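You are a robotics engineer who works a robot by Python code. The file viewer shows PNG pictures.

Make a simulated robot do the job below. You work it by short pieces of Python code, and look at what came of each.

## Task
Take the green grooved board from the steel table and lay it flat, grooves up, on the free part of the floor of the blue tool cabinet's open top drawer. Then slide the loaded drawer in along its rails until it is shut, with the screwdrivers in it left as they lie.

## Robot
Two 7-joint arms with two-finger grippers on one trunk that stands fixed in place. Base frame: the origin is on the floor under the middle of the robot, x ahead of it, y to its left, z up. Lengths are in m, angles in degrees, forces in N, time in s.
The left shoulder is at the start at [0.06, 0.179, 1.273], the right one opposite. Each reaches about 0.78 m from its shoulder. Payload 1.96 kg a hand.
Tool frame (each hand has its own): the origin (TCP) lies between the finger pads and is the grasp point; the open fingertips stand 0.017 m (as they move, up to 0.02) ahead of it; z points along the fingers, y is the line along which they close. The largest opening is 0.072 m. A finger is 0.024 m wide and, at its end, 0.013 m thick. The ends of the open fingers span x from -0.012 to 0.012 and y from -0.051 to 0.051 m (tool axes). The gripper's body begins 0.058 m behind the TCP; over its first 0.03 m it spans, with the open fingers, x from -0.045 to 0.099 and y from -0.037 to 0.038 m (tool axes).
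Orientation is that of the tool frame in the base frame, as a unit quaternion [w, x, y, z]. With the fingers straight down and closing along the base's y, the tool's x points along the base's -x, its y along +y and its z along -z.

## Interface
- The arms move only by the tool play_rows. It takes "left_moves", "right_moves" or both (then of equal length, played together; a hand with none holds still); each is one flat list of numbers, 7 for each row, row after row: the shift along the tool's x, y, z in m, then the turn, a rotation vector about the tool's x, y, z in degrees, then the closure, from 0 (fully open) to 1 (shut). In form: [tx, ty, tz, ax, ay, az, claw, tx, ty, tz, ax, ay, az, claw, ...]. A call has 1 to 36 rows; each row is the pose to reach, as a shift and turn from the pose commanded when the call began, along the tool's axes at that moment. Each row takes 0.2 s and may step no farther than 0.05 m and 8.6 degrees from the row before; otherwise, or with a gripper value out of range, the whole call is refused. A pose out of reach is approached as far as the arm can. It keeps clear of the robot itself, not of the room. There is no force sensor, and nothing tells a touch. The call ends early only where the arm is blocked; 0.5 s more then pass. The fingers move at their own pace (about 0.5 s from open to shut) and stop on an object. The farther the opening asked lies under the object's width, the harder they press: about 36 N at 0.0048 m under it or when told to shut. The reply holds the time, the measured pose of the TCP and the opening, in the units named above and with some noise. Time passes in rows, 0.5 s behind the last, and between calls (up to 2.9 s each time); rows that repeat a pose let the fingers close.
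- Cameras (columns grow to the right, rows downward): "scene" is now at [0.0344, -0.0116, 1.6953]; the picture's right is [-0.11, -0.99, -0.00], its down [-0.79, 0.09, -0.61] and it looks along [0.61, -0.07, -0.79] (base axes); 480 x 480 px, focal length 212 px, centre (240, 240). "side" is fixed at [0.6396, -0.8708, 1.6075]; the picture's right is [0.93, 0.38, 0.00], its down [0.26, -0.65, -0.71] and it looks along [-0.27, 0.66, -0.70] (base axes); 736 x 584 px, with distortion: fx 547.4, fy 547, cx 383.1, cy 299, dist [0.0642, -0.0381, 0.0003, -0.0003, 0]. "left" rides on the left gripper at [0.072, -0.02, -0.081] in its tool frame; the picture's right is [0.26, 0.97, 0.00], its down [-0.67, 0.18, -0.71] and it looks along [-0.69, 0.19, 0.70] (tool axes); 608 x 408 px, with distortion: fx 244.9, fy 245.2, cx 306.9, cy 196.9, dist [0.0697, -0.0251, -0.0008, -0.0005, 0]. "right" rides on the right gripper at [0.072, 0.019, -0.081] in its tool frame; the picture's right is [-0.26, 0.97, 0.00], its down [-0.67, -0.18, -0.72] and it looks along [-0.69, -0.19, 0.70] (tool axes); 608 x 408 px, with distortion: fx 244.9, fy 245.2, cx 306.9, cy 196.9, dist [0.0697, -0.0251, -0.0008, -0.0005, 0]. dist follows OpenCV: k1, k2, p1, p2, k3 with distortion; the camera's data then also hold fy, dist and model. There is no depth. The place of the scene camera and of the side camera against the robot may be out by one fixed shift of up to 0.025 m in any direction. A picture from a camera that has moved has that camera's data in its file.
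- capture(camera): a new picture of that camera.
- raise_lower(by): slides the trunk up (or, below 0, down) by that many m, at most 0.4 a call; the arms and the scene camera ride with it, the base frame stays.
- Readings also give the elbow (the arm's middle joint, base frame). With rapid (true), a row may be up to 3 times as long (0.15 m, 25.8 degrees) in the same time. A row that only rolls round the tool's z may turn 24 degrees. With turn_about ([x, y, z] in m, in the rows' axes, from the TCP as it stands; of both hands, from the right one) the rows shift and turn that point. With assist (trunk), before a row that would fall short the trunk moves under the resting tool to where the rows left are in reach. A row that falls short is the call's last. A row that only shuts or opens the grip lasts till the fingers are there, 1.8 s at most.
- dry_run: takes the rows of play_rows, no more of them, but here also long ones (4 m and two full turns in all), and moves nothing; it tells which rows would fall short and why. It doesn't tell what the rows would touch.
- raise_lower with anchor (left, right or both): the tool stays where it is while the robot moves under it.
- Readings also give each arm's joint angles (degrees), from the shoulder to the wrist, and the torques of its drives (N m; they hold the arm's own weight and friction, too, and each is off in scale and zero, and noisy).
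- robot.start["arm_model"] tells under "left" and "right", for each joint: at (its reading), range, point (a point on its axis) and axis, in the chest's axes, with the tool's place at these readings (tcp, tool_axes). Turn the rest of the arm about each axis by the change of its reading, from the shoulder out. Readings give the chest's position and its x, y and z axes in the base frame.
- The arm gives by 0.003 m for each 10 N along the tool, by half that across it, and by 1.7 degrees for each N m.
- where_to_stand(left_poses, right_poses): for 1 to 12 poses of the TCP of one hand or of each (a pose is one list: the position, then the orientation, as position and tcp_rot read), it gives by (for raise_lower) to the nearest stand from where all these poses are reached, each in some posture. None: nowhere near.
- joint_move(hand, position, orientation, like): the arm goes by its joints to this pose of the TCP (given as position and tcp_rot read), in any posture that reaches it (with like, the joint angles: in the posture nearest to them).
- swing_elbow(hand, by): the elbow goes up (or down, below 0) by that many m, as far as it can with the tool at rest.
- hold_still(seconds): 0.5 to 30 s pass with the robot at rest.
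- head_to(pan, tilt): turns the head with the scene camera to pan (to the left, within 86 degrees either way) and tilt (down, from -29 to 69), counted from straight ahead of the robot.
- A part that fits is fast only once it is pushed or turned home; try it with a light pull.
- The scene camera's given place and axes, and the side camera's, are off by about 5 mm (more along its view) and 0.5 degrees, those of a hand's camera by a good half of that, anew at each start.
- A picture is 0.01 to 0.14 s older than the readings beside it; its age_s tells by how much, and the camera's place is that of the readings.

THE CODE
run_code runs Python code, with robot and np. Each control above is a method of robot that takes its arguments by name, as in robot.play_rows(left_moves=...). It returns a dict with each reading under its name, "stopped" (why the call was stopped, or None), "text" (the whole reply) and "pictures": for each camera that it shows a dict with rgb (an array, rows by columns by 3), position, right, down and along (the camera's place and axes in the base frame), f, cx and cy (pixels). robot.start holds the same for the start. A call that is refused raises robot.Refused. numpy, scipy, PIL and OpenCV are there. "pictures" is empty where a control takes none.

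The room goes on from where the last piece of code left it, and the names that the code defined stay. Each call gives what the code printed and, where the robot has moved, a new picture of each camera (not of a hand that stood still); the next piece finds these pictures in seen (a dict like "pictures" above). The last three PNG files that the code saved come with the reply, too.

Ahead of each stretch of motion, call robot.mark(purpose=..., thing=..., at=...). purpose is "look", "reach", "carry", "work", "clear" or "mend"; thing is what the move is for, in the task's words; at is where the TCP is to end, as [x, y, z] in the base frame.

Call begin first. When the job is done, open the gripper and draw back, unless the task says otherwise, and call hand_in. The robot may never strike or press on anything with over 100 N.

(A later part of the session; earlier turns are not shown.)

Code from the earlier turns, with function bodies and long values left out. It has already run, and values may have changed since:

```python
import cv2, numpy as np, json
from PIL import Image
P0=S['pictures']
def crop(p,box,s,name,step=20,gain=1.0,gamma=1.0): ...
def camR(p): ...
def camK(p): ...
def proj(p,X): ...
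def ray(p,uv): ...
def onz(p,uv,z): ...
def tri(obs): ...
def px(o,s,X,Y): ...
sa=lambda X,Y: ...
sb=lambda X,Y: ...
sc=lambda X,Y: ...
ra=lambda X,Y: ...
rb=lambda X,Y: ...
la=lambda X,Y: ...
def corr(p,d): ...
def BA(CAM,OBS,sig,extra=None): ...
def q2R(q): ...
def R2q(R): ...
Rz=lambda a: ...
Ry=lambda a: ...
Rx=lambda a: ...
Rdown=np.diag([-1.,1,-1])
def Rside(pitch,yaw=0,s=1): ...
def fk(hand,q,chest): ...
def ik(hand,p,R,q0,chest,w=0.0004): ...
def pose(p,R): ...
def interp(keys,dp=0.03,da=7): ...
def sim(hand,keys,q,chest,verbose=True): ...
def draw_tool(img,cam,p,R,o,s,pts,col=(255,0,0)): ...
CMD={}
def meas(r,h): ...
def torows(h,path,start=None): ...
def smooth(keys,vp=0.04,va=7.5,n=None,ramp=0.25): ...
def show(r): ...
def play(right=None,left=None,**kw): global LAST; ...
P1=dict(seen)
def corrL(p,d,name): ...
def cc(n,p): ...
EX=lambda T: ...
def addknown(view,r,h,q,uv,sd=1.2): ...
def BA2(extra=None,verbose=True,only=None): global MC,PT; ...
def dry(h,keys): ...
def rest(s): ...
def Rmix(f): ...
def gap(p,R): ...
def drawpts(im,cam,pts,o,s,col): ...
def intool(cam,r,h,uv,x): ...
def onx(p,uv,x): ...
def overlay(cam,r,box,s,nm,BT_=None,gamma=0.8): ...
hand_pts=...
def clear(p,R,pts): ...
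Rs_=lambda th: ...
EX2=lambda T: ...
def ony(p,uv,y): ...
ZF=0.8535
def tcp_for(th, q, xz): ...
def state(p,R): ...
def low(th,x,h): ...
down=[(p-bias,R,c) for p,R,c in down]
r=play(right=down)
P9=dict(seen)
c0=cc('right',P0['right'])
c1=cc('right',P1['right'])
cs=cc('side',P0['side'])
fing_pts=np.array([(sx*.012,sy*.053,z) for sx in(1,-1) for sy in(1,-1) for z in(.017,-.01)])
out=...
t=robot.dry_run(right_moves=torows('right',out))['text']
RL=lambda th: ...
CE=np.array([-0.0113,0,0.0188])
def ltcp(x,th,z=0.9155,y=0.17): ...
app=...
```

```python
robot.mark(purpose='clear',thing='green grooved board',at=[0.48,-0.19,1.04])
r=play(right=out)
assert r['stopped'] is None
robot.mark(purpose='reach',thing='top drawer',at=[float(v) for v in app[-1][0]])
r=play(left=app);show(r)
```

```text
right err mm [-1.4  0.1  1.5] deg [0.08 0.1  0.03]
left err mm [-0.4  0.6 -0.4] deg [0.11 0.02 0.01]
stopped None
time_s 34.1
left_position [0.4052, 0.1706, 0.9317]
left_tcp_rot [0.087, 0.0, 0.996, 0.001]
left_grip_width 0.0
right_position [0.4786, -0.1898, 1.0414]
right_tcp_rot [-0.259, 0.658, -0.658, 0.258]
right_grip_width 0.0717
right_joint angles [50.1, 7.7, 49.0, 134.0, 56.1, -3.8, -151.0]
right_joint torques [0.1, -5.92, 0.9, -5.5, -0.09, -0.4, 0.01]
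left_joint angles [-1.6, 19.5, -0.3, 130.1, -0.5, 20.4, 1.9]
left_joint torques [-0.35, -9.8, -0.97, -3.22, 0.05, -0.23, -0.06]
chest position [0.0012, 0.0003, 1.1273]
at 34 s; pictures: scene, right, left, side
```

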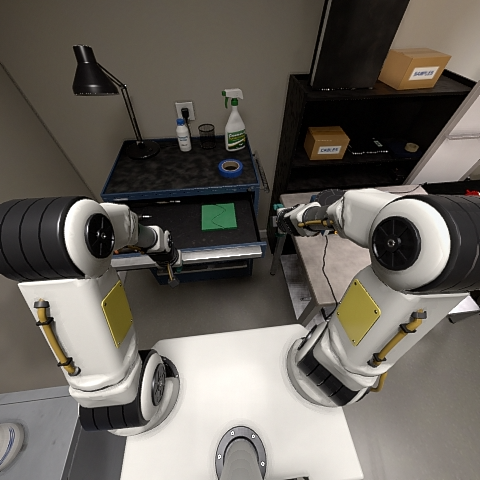

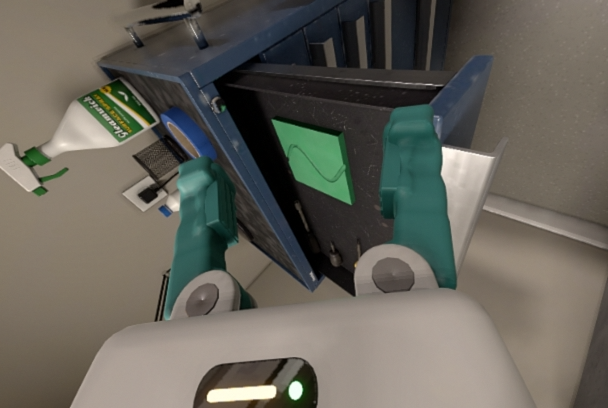

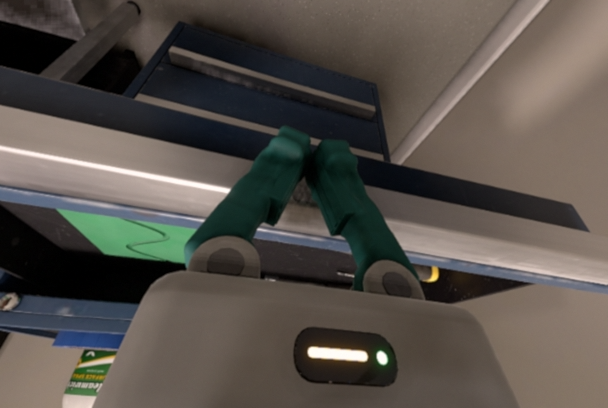

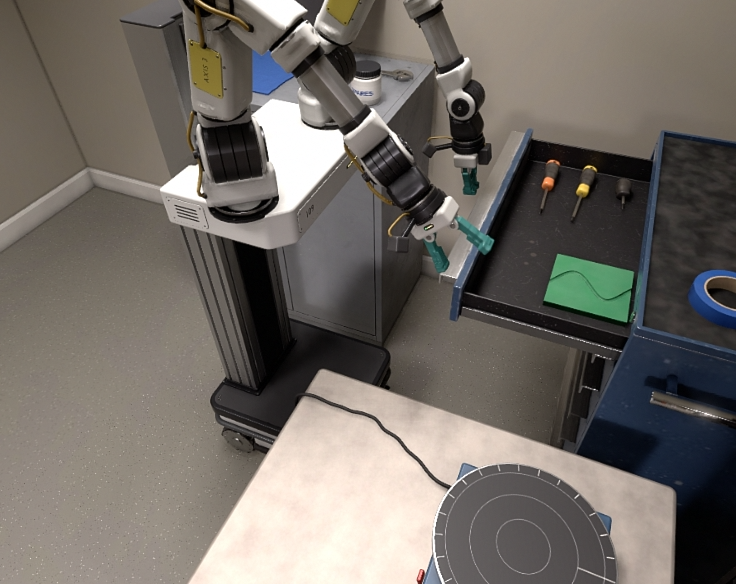

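```python
P10=dict(seen);R10=r
cl=cc('left',P10['left'])
print('lip top',[onx(cl,uv,0.4325) for uv in [(20,151),(200,186)]],'lip bottom',[onx(cl,uv,0.4325) for uv in [(20,108),(230,155),(500,217)]])
crop(P10['left'],(150,100,450,280),4,'a.png',step=20,gamma=0.7)
im=np.array(Image.open('a.png'));drawpts(im,cl,[(0.4325,y,z) for y in np.linspace(.1,.26,17) for z in(0.9047,0.9285)],np.array([150,100]),4,(255,0,0));Image.fromarray(im).save('a.png')
n=36;tau=np.arange(1,n+1)/n;sj=10*tau**3-15*tau**4+6*tau**5
push=[(ltcp(0.420+(0.732-0.420)*s,80-27*s,0.9162),RL(80-27*s),1) for s in sj]
print(robot.dry_run(left_moves=torows('left',push))['text'])
q=sim('left',[meas(R10,'left')]+[(p,R) for p,R,c in push[5::6]],R10['left_joint angles'],np.array(R10['chest position']))
```

```text
lip top [array([0.4325, 0.0512, 0.93  ]), array([0.4325, 0.1233, 0.9305])] lip bottom [array([0.4325, 0.0375, 0.9064]), array([0.4325, 0.1323, 0.9065]), array([0.4325, 0.3124, 0.91  ])]
every row is in reach
   [0.416 0.17  0.933] [ -2.  21.  -0. 128.  -1.  20.   2.] err 0.0 0.0 elbow [0.19 0.18 1.37] jump 2
   [0.47  0.17  0.931] [ -2.  27.  -0. 118.  -1.  19.   2.] err 0.0 0.0 elbow [0.21 0.17 1.35] jump 5
   [0.558 0.17  0.929] [ -2.  39.  -1. 101.  -1.  17.   2.] err 0.0 0.0 elbow [0.25 0.17 1.32] jump 6
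   [0.647 0.17  0.926] [-2. 52. -1. 80. -1. 17.  2.] err 0.0 0.0 elbow [0.29 0.17 1.27] jump 8
   [0.701 0.17  0.925] [-1. 62. -1. 63. -1. 19.  2.] err 0.0 0.0 elbow [0.31 0.17 1.23] jump 9
   [0.712 0.17  0.924] [-1. 64. -1. 59. -1. 20.  2.] err 0.0 0.0 elbow [0.32 0.17 1.22] jump 4
at 34 s; pictures: scene, side, a.png
```

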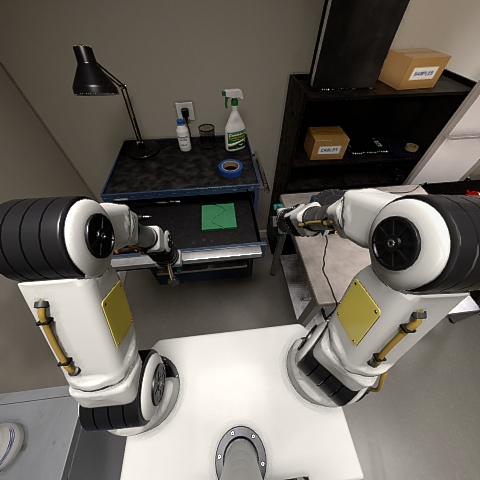

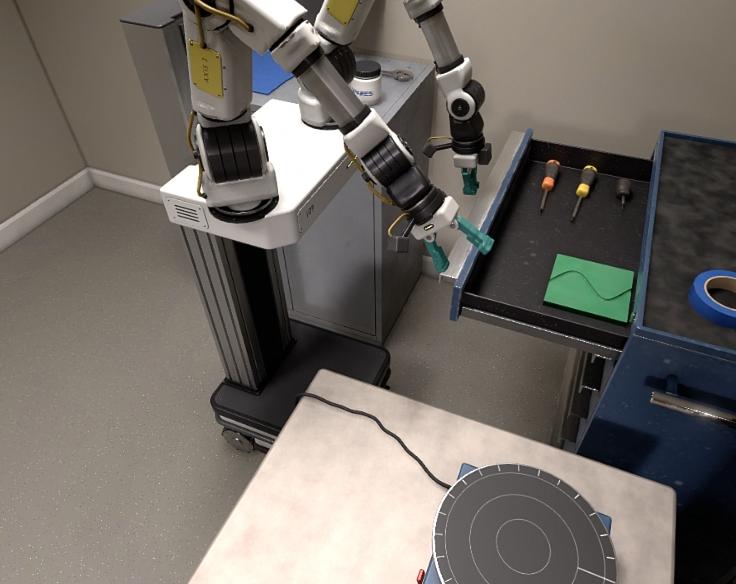

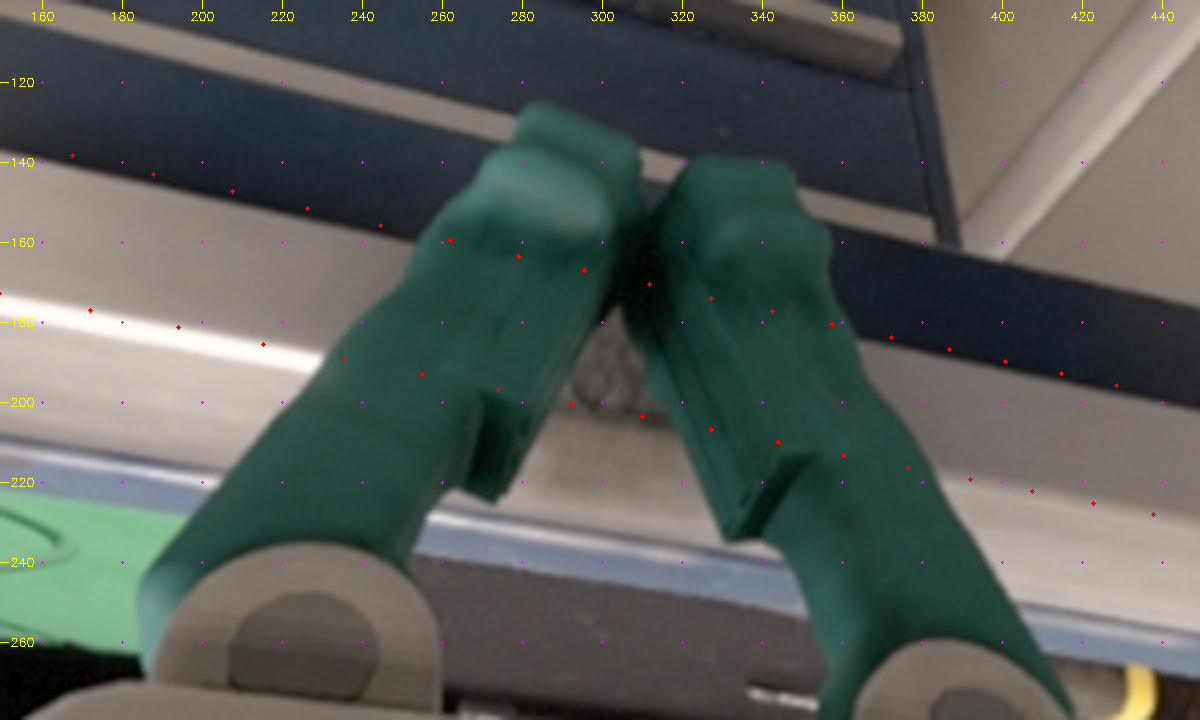

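```python
push=[(ltcp(0.420+(0.732-0.420)*s,80-27*s,0.9155),RL(80-27*s),1) for s in sj]
robot.mark(purpose='work',thing='top drawer',at=[float(v) for v in push[-1][0]])
r=play(left=push);show(r)
```

```text
left err mm [-1.1  1.7  0.2] deg [-0.18  0.17  0.18]
stopped None
time_s 41.8
left_position [0.7106, 0.1717, 0.9239]
left_tcp_rot [0.316, -0.002, 0.949, -0.001]
left_grip_width 0.0
right_position [0.4789, -0.19, 1.0418]
right_tcp_rot [-0.259, 0.658, -0.658, 0.258]
right_grip_width 0.0717
right_joint angles [50.5, 7.4, 49.4, 134.1, 55.8, -3.6, -150.6]
right_joint torques [-0.02, -6.3, 0.86, -5.37, -0.04, -0.37, 0.0]
left_joint angles [-0.8, 62.6, -0.2, 61.2, -0.6, 19.0, 1.4]
left_joint torques [-0.3, -17.89, -0.86, -5.96, 0.05, -0.74, -0.04]
chest position [0.0024, -0.0001, 1.1273]
at 42 s; pictures: scene, left, side
```

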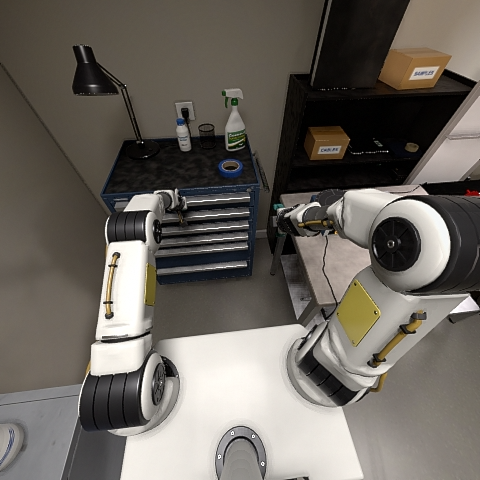

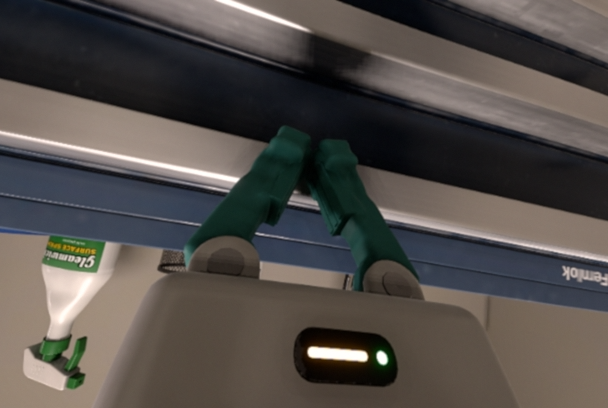

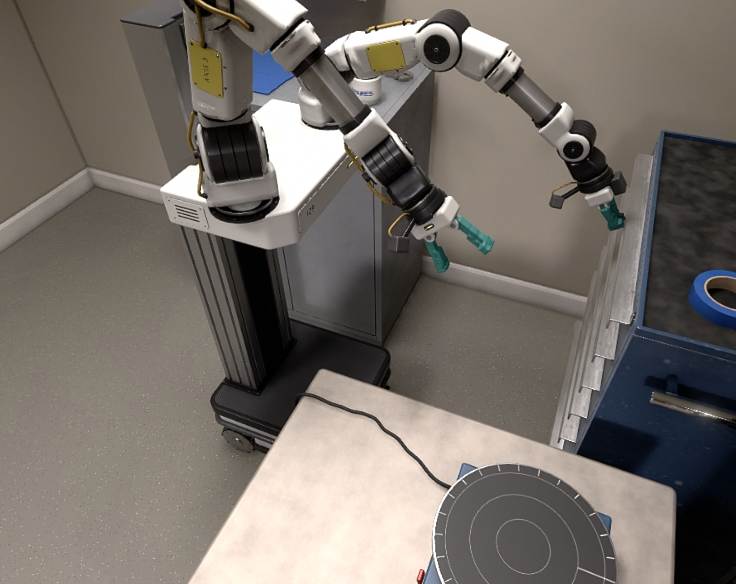

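```python
P11=dict(seen);R11=r
ims=[robot.capture(camera='side')['pictures']['side']['rgb'].astype(float) for i in range(4)]
avg=np.mean(ims,0).astype(np.uint8)
crop(avg,(565,295,665,425),9,'a.png',step=10,gamma=0.6)
im=np.array(Image.open('a.png'));cs=cc('side',P11['side'])
drawpts(im,cs,[(0.730,-0.133,z) for z in (0.9283,0.9047,0.8365,0.7403,0.6503)],np.array([565,295]),9,(255,0,0));Image.fromarray(im).save('a.png')
pr=robot.capture(camera='right')['pictures']['right']
crop(pr,(180,0,400,200),5,'b.png',step=20,gamma=0.55)
crop(P11['left'],(0,0,608,330),2,'c.png',step=40,gamma=0.55)
```

```text
at 42 s; pictures: a.png, b.png, c.png
```

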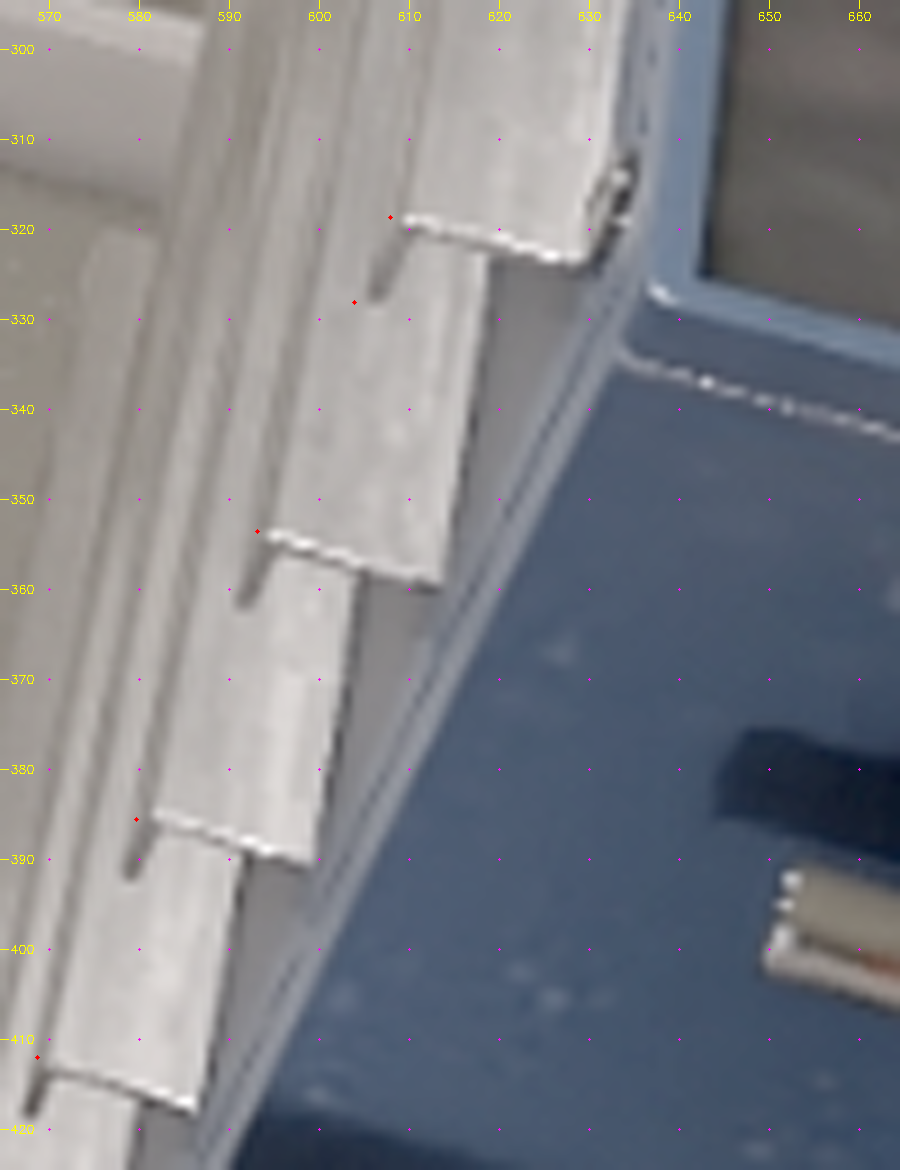

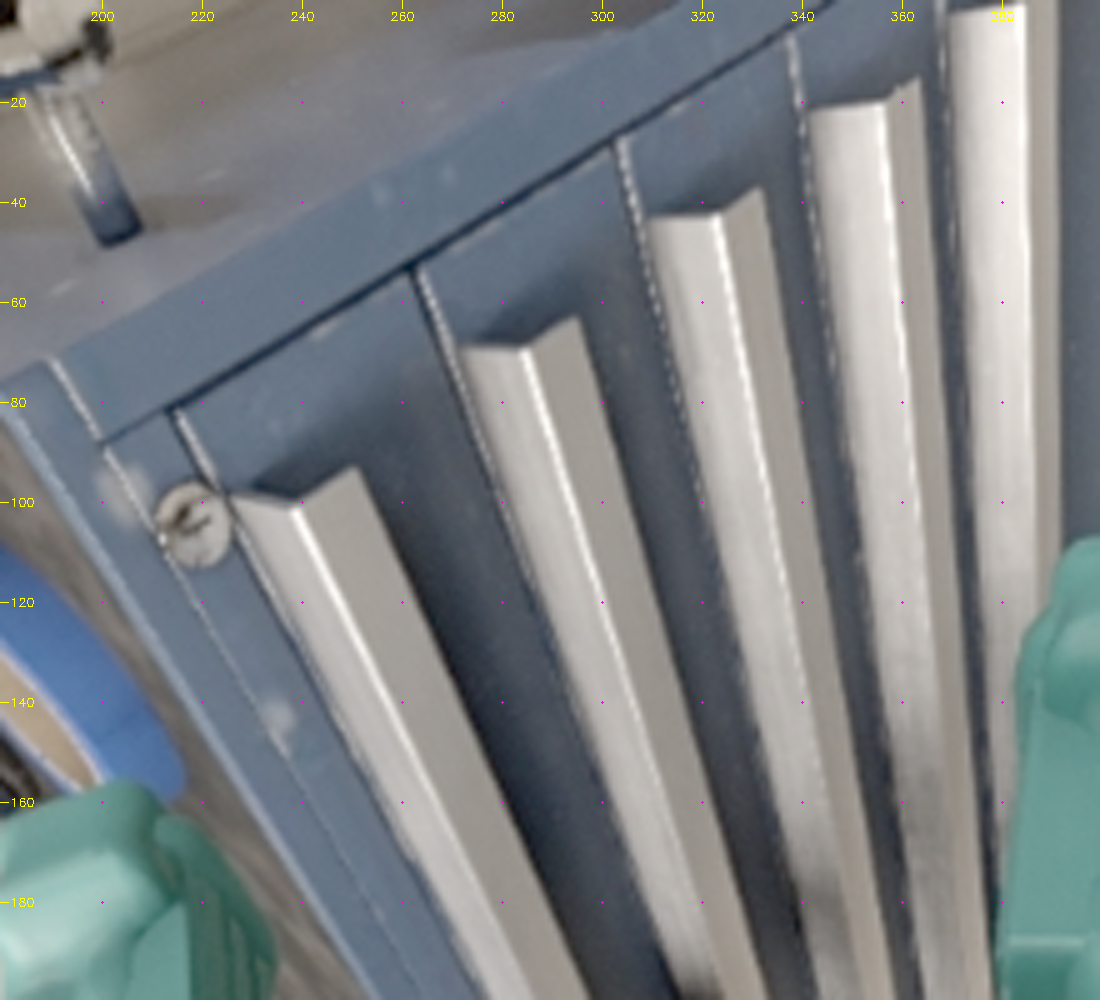

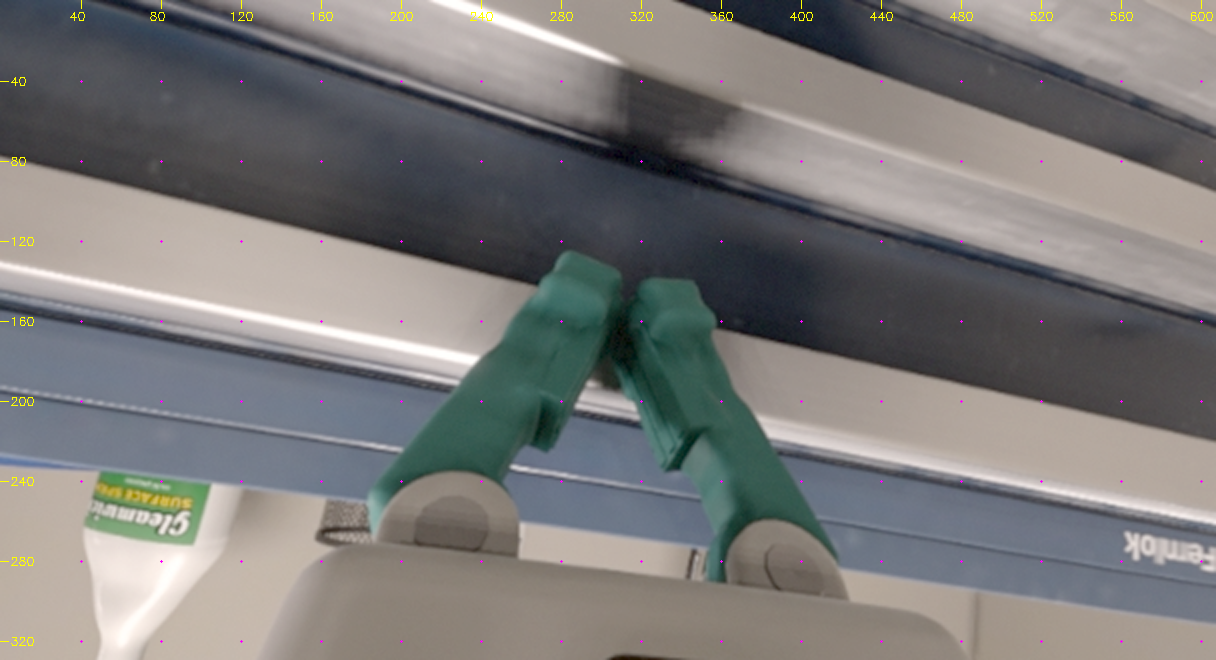

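```python
cr=cc('right',pr)
for nm,pts in (('lip top',[(297,512),(526,347),(718,213),(884,103),(1026,4)]),('lip bottom',[(358,465),(579,316),(764,186),(920,77)])):
    print(nm,[ony(cr,px((180,0),5,*q),-0.133).round(4) for q in pts])
print('side lip ends',[ony(cs,px((565,295),9,*q),-0.133).round(4) for q in [(377,303),(244,608),(130,880),(30,1117)]])
cl=cc('left',P11['left']);print('lip from left cam',[onz(cl,uv,0.9065).round(4) for uv in [(100,100),(240,133),(450,184)]])
p,R=meas(R11,'left');print('fingertip edge',p+R@CE)
```

```text
lip top [array([ 0.7223, -0.133 ,  0.9337]), array([ 0.7274, -0.133 ,  0.8393]), array([ 0.7279, -0.133 ,  0.7473]), array([ 0.7235, -0.133 ,  0.6606]), array([ 0.7225, -0.133 ,  0.571 ])]
lip bottom [array([ 0.7254, -0.133 ,  0.9091]), array([ 0.7241, -0.133 ,  0.819 ]), array([ 0.7246, -0.133 ,  0.7272]), array([ 0.7239, -0.133 ,  0.6381])]
side lip ends [array([ 0.7337, -0.133 ,  0.906 ]), array([ 0.7333, -0.133 ,  0.8136]), array([ 0.7335, -0.133 ,  0.7201]), array([ 0.7335, -0.133 ,  0.6281])]
lip from left cam [array([0.7259, 0.08  , 0.9065]), array([0.7235, 0.1388, 0.9065]), array([0.7263, 0.2587, 0.9065])]
fingertip edge [0.73091471 0.1717381  0.91562709]
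at 42 s; pictures: none, as the robot has not moved
```

```python
pe=CMD['left'][0]
back=smooth([(*CMD['left'],1),(pe+[-0.03,0,0.006],RL(54),0.9),(pe+[-0.09,0,0.04],RL(58),0),(pe+[-0.15,0,0.08],RL(62),0)],n=8,ramp=0.35)
robot.mark(purpose='clear',thing='top drawer',at=[float(v) for v in back[-1][0]])
r=play(left=back);show(r)
```

```text
left err mm [-0.5 -0.6  0.4] deg [-0.06 -0.24  0.22]
stopped None
time_s 43.8
left_position [0.5612, 0.1694, 1.0041]
left_tcp_rot [0.244, -0.002, 0.97, 0.0]
left_grip_width 0.072
right_position [0.4787, -0.1901, 1.0416]
right_tcp_rot [-0.259, 0.658, -0.658, 0.258]
right_grip_width 0.0717
right_joint angles [50.2, 7.6, 49.1, 134.0, 55.9, -3.7, -150.8]
right_joint torques [0.48, -6.49, 0.95, -5.29, -0.06, -0.35, 0.02]
left_joint angles [-2.1, 26.9, -0.9, 104.6, -0.7, 20.2, 2.1]
left_joint torques [-0.39, -12.16, -1.15, -5.35, 0.0, -0.62, -0.02]
chest position [0.0017, 0.0005, 1.1271]
at 44 s; pictures: scene, left, side
```

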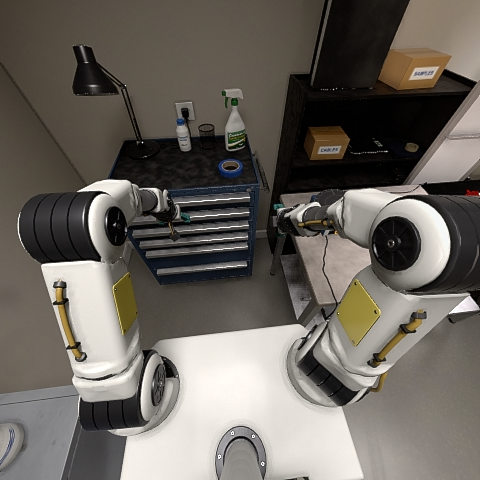

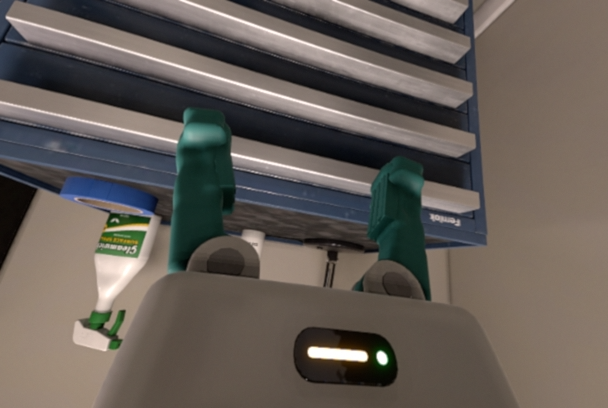

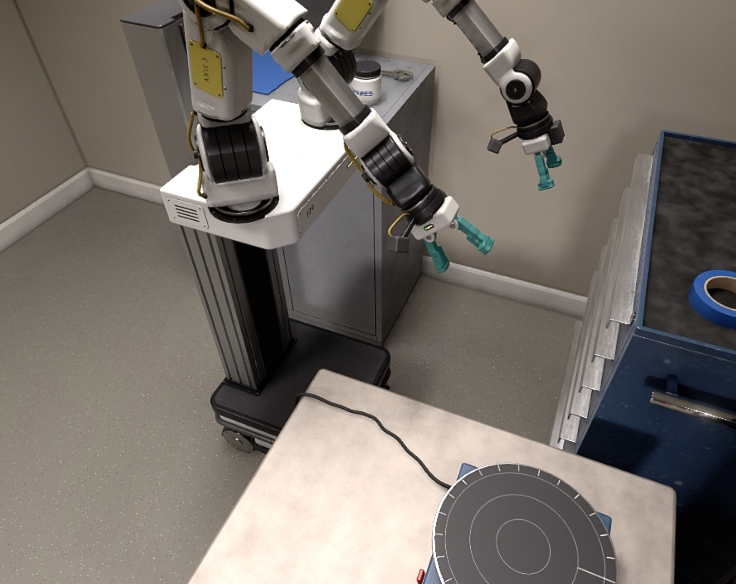

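```python
avg2=np.mean([robot.capture(camera='side')['pictures']['side']['rgb'].astype(float) for i in range(4)],0)
g=lambda a,b:np.float32(a[b[1]:b[3],b[0]:b[2]].mean(2))
for nm,b in (('top handle',(598,305,630,335)),('lower handles',(570,375,602,420)),('tape',(685,265,736,330))):
    print(nm,cv2.phaseCorrelate(g(avg.astype(float),b),g(avg2,b)))
print('tape vs start',cv2.phaseCorrelate(g(P0['side']['rgb'].astype(float),(685,265,736,330)),g(avg2,(685,265,736,330))))
crop(avg2.astype(np.uint8),(565,295,665,425),7,'a.png',step=10,gamma=0.6)
```

```text
top handle ((-0.013716384007445015, -0.017412274090085944), 0.9969502246628205)
lower handles ((0.01926154034971006, 0.5017979664411634), 1.001854052891334)
tape ((-0.010939895660094123, 0.0038659706076629163), 0.9986978065329815)
tape vs start ((0.008560744021728794, -0.011349136987490738), 0.9986149178120335)
at 44 s; pictures: a.png
```

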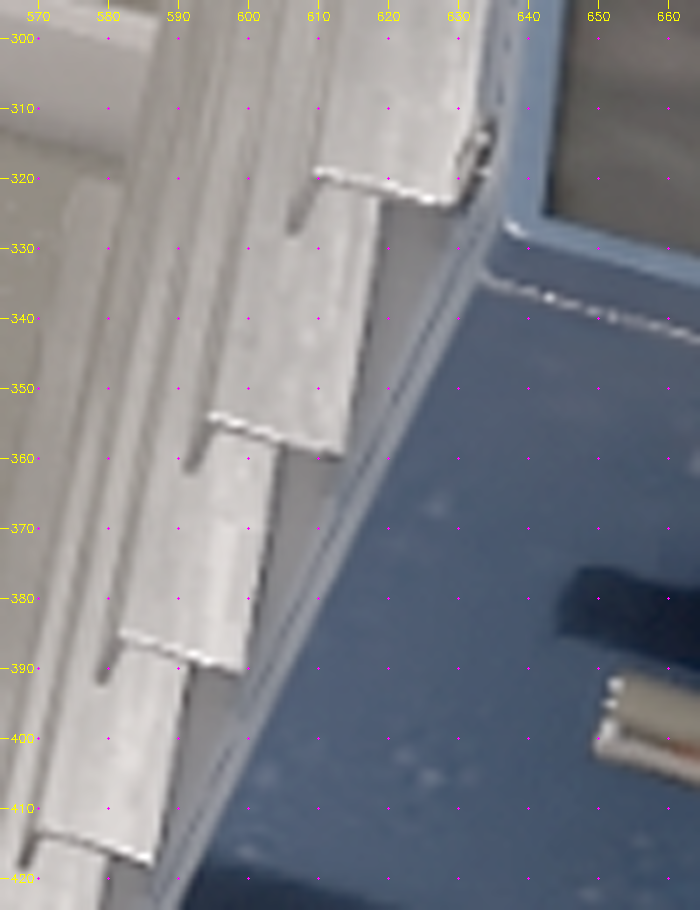

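Request:
hand_in()

```text
Handed in.
```

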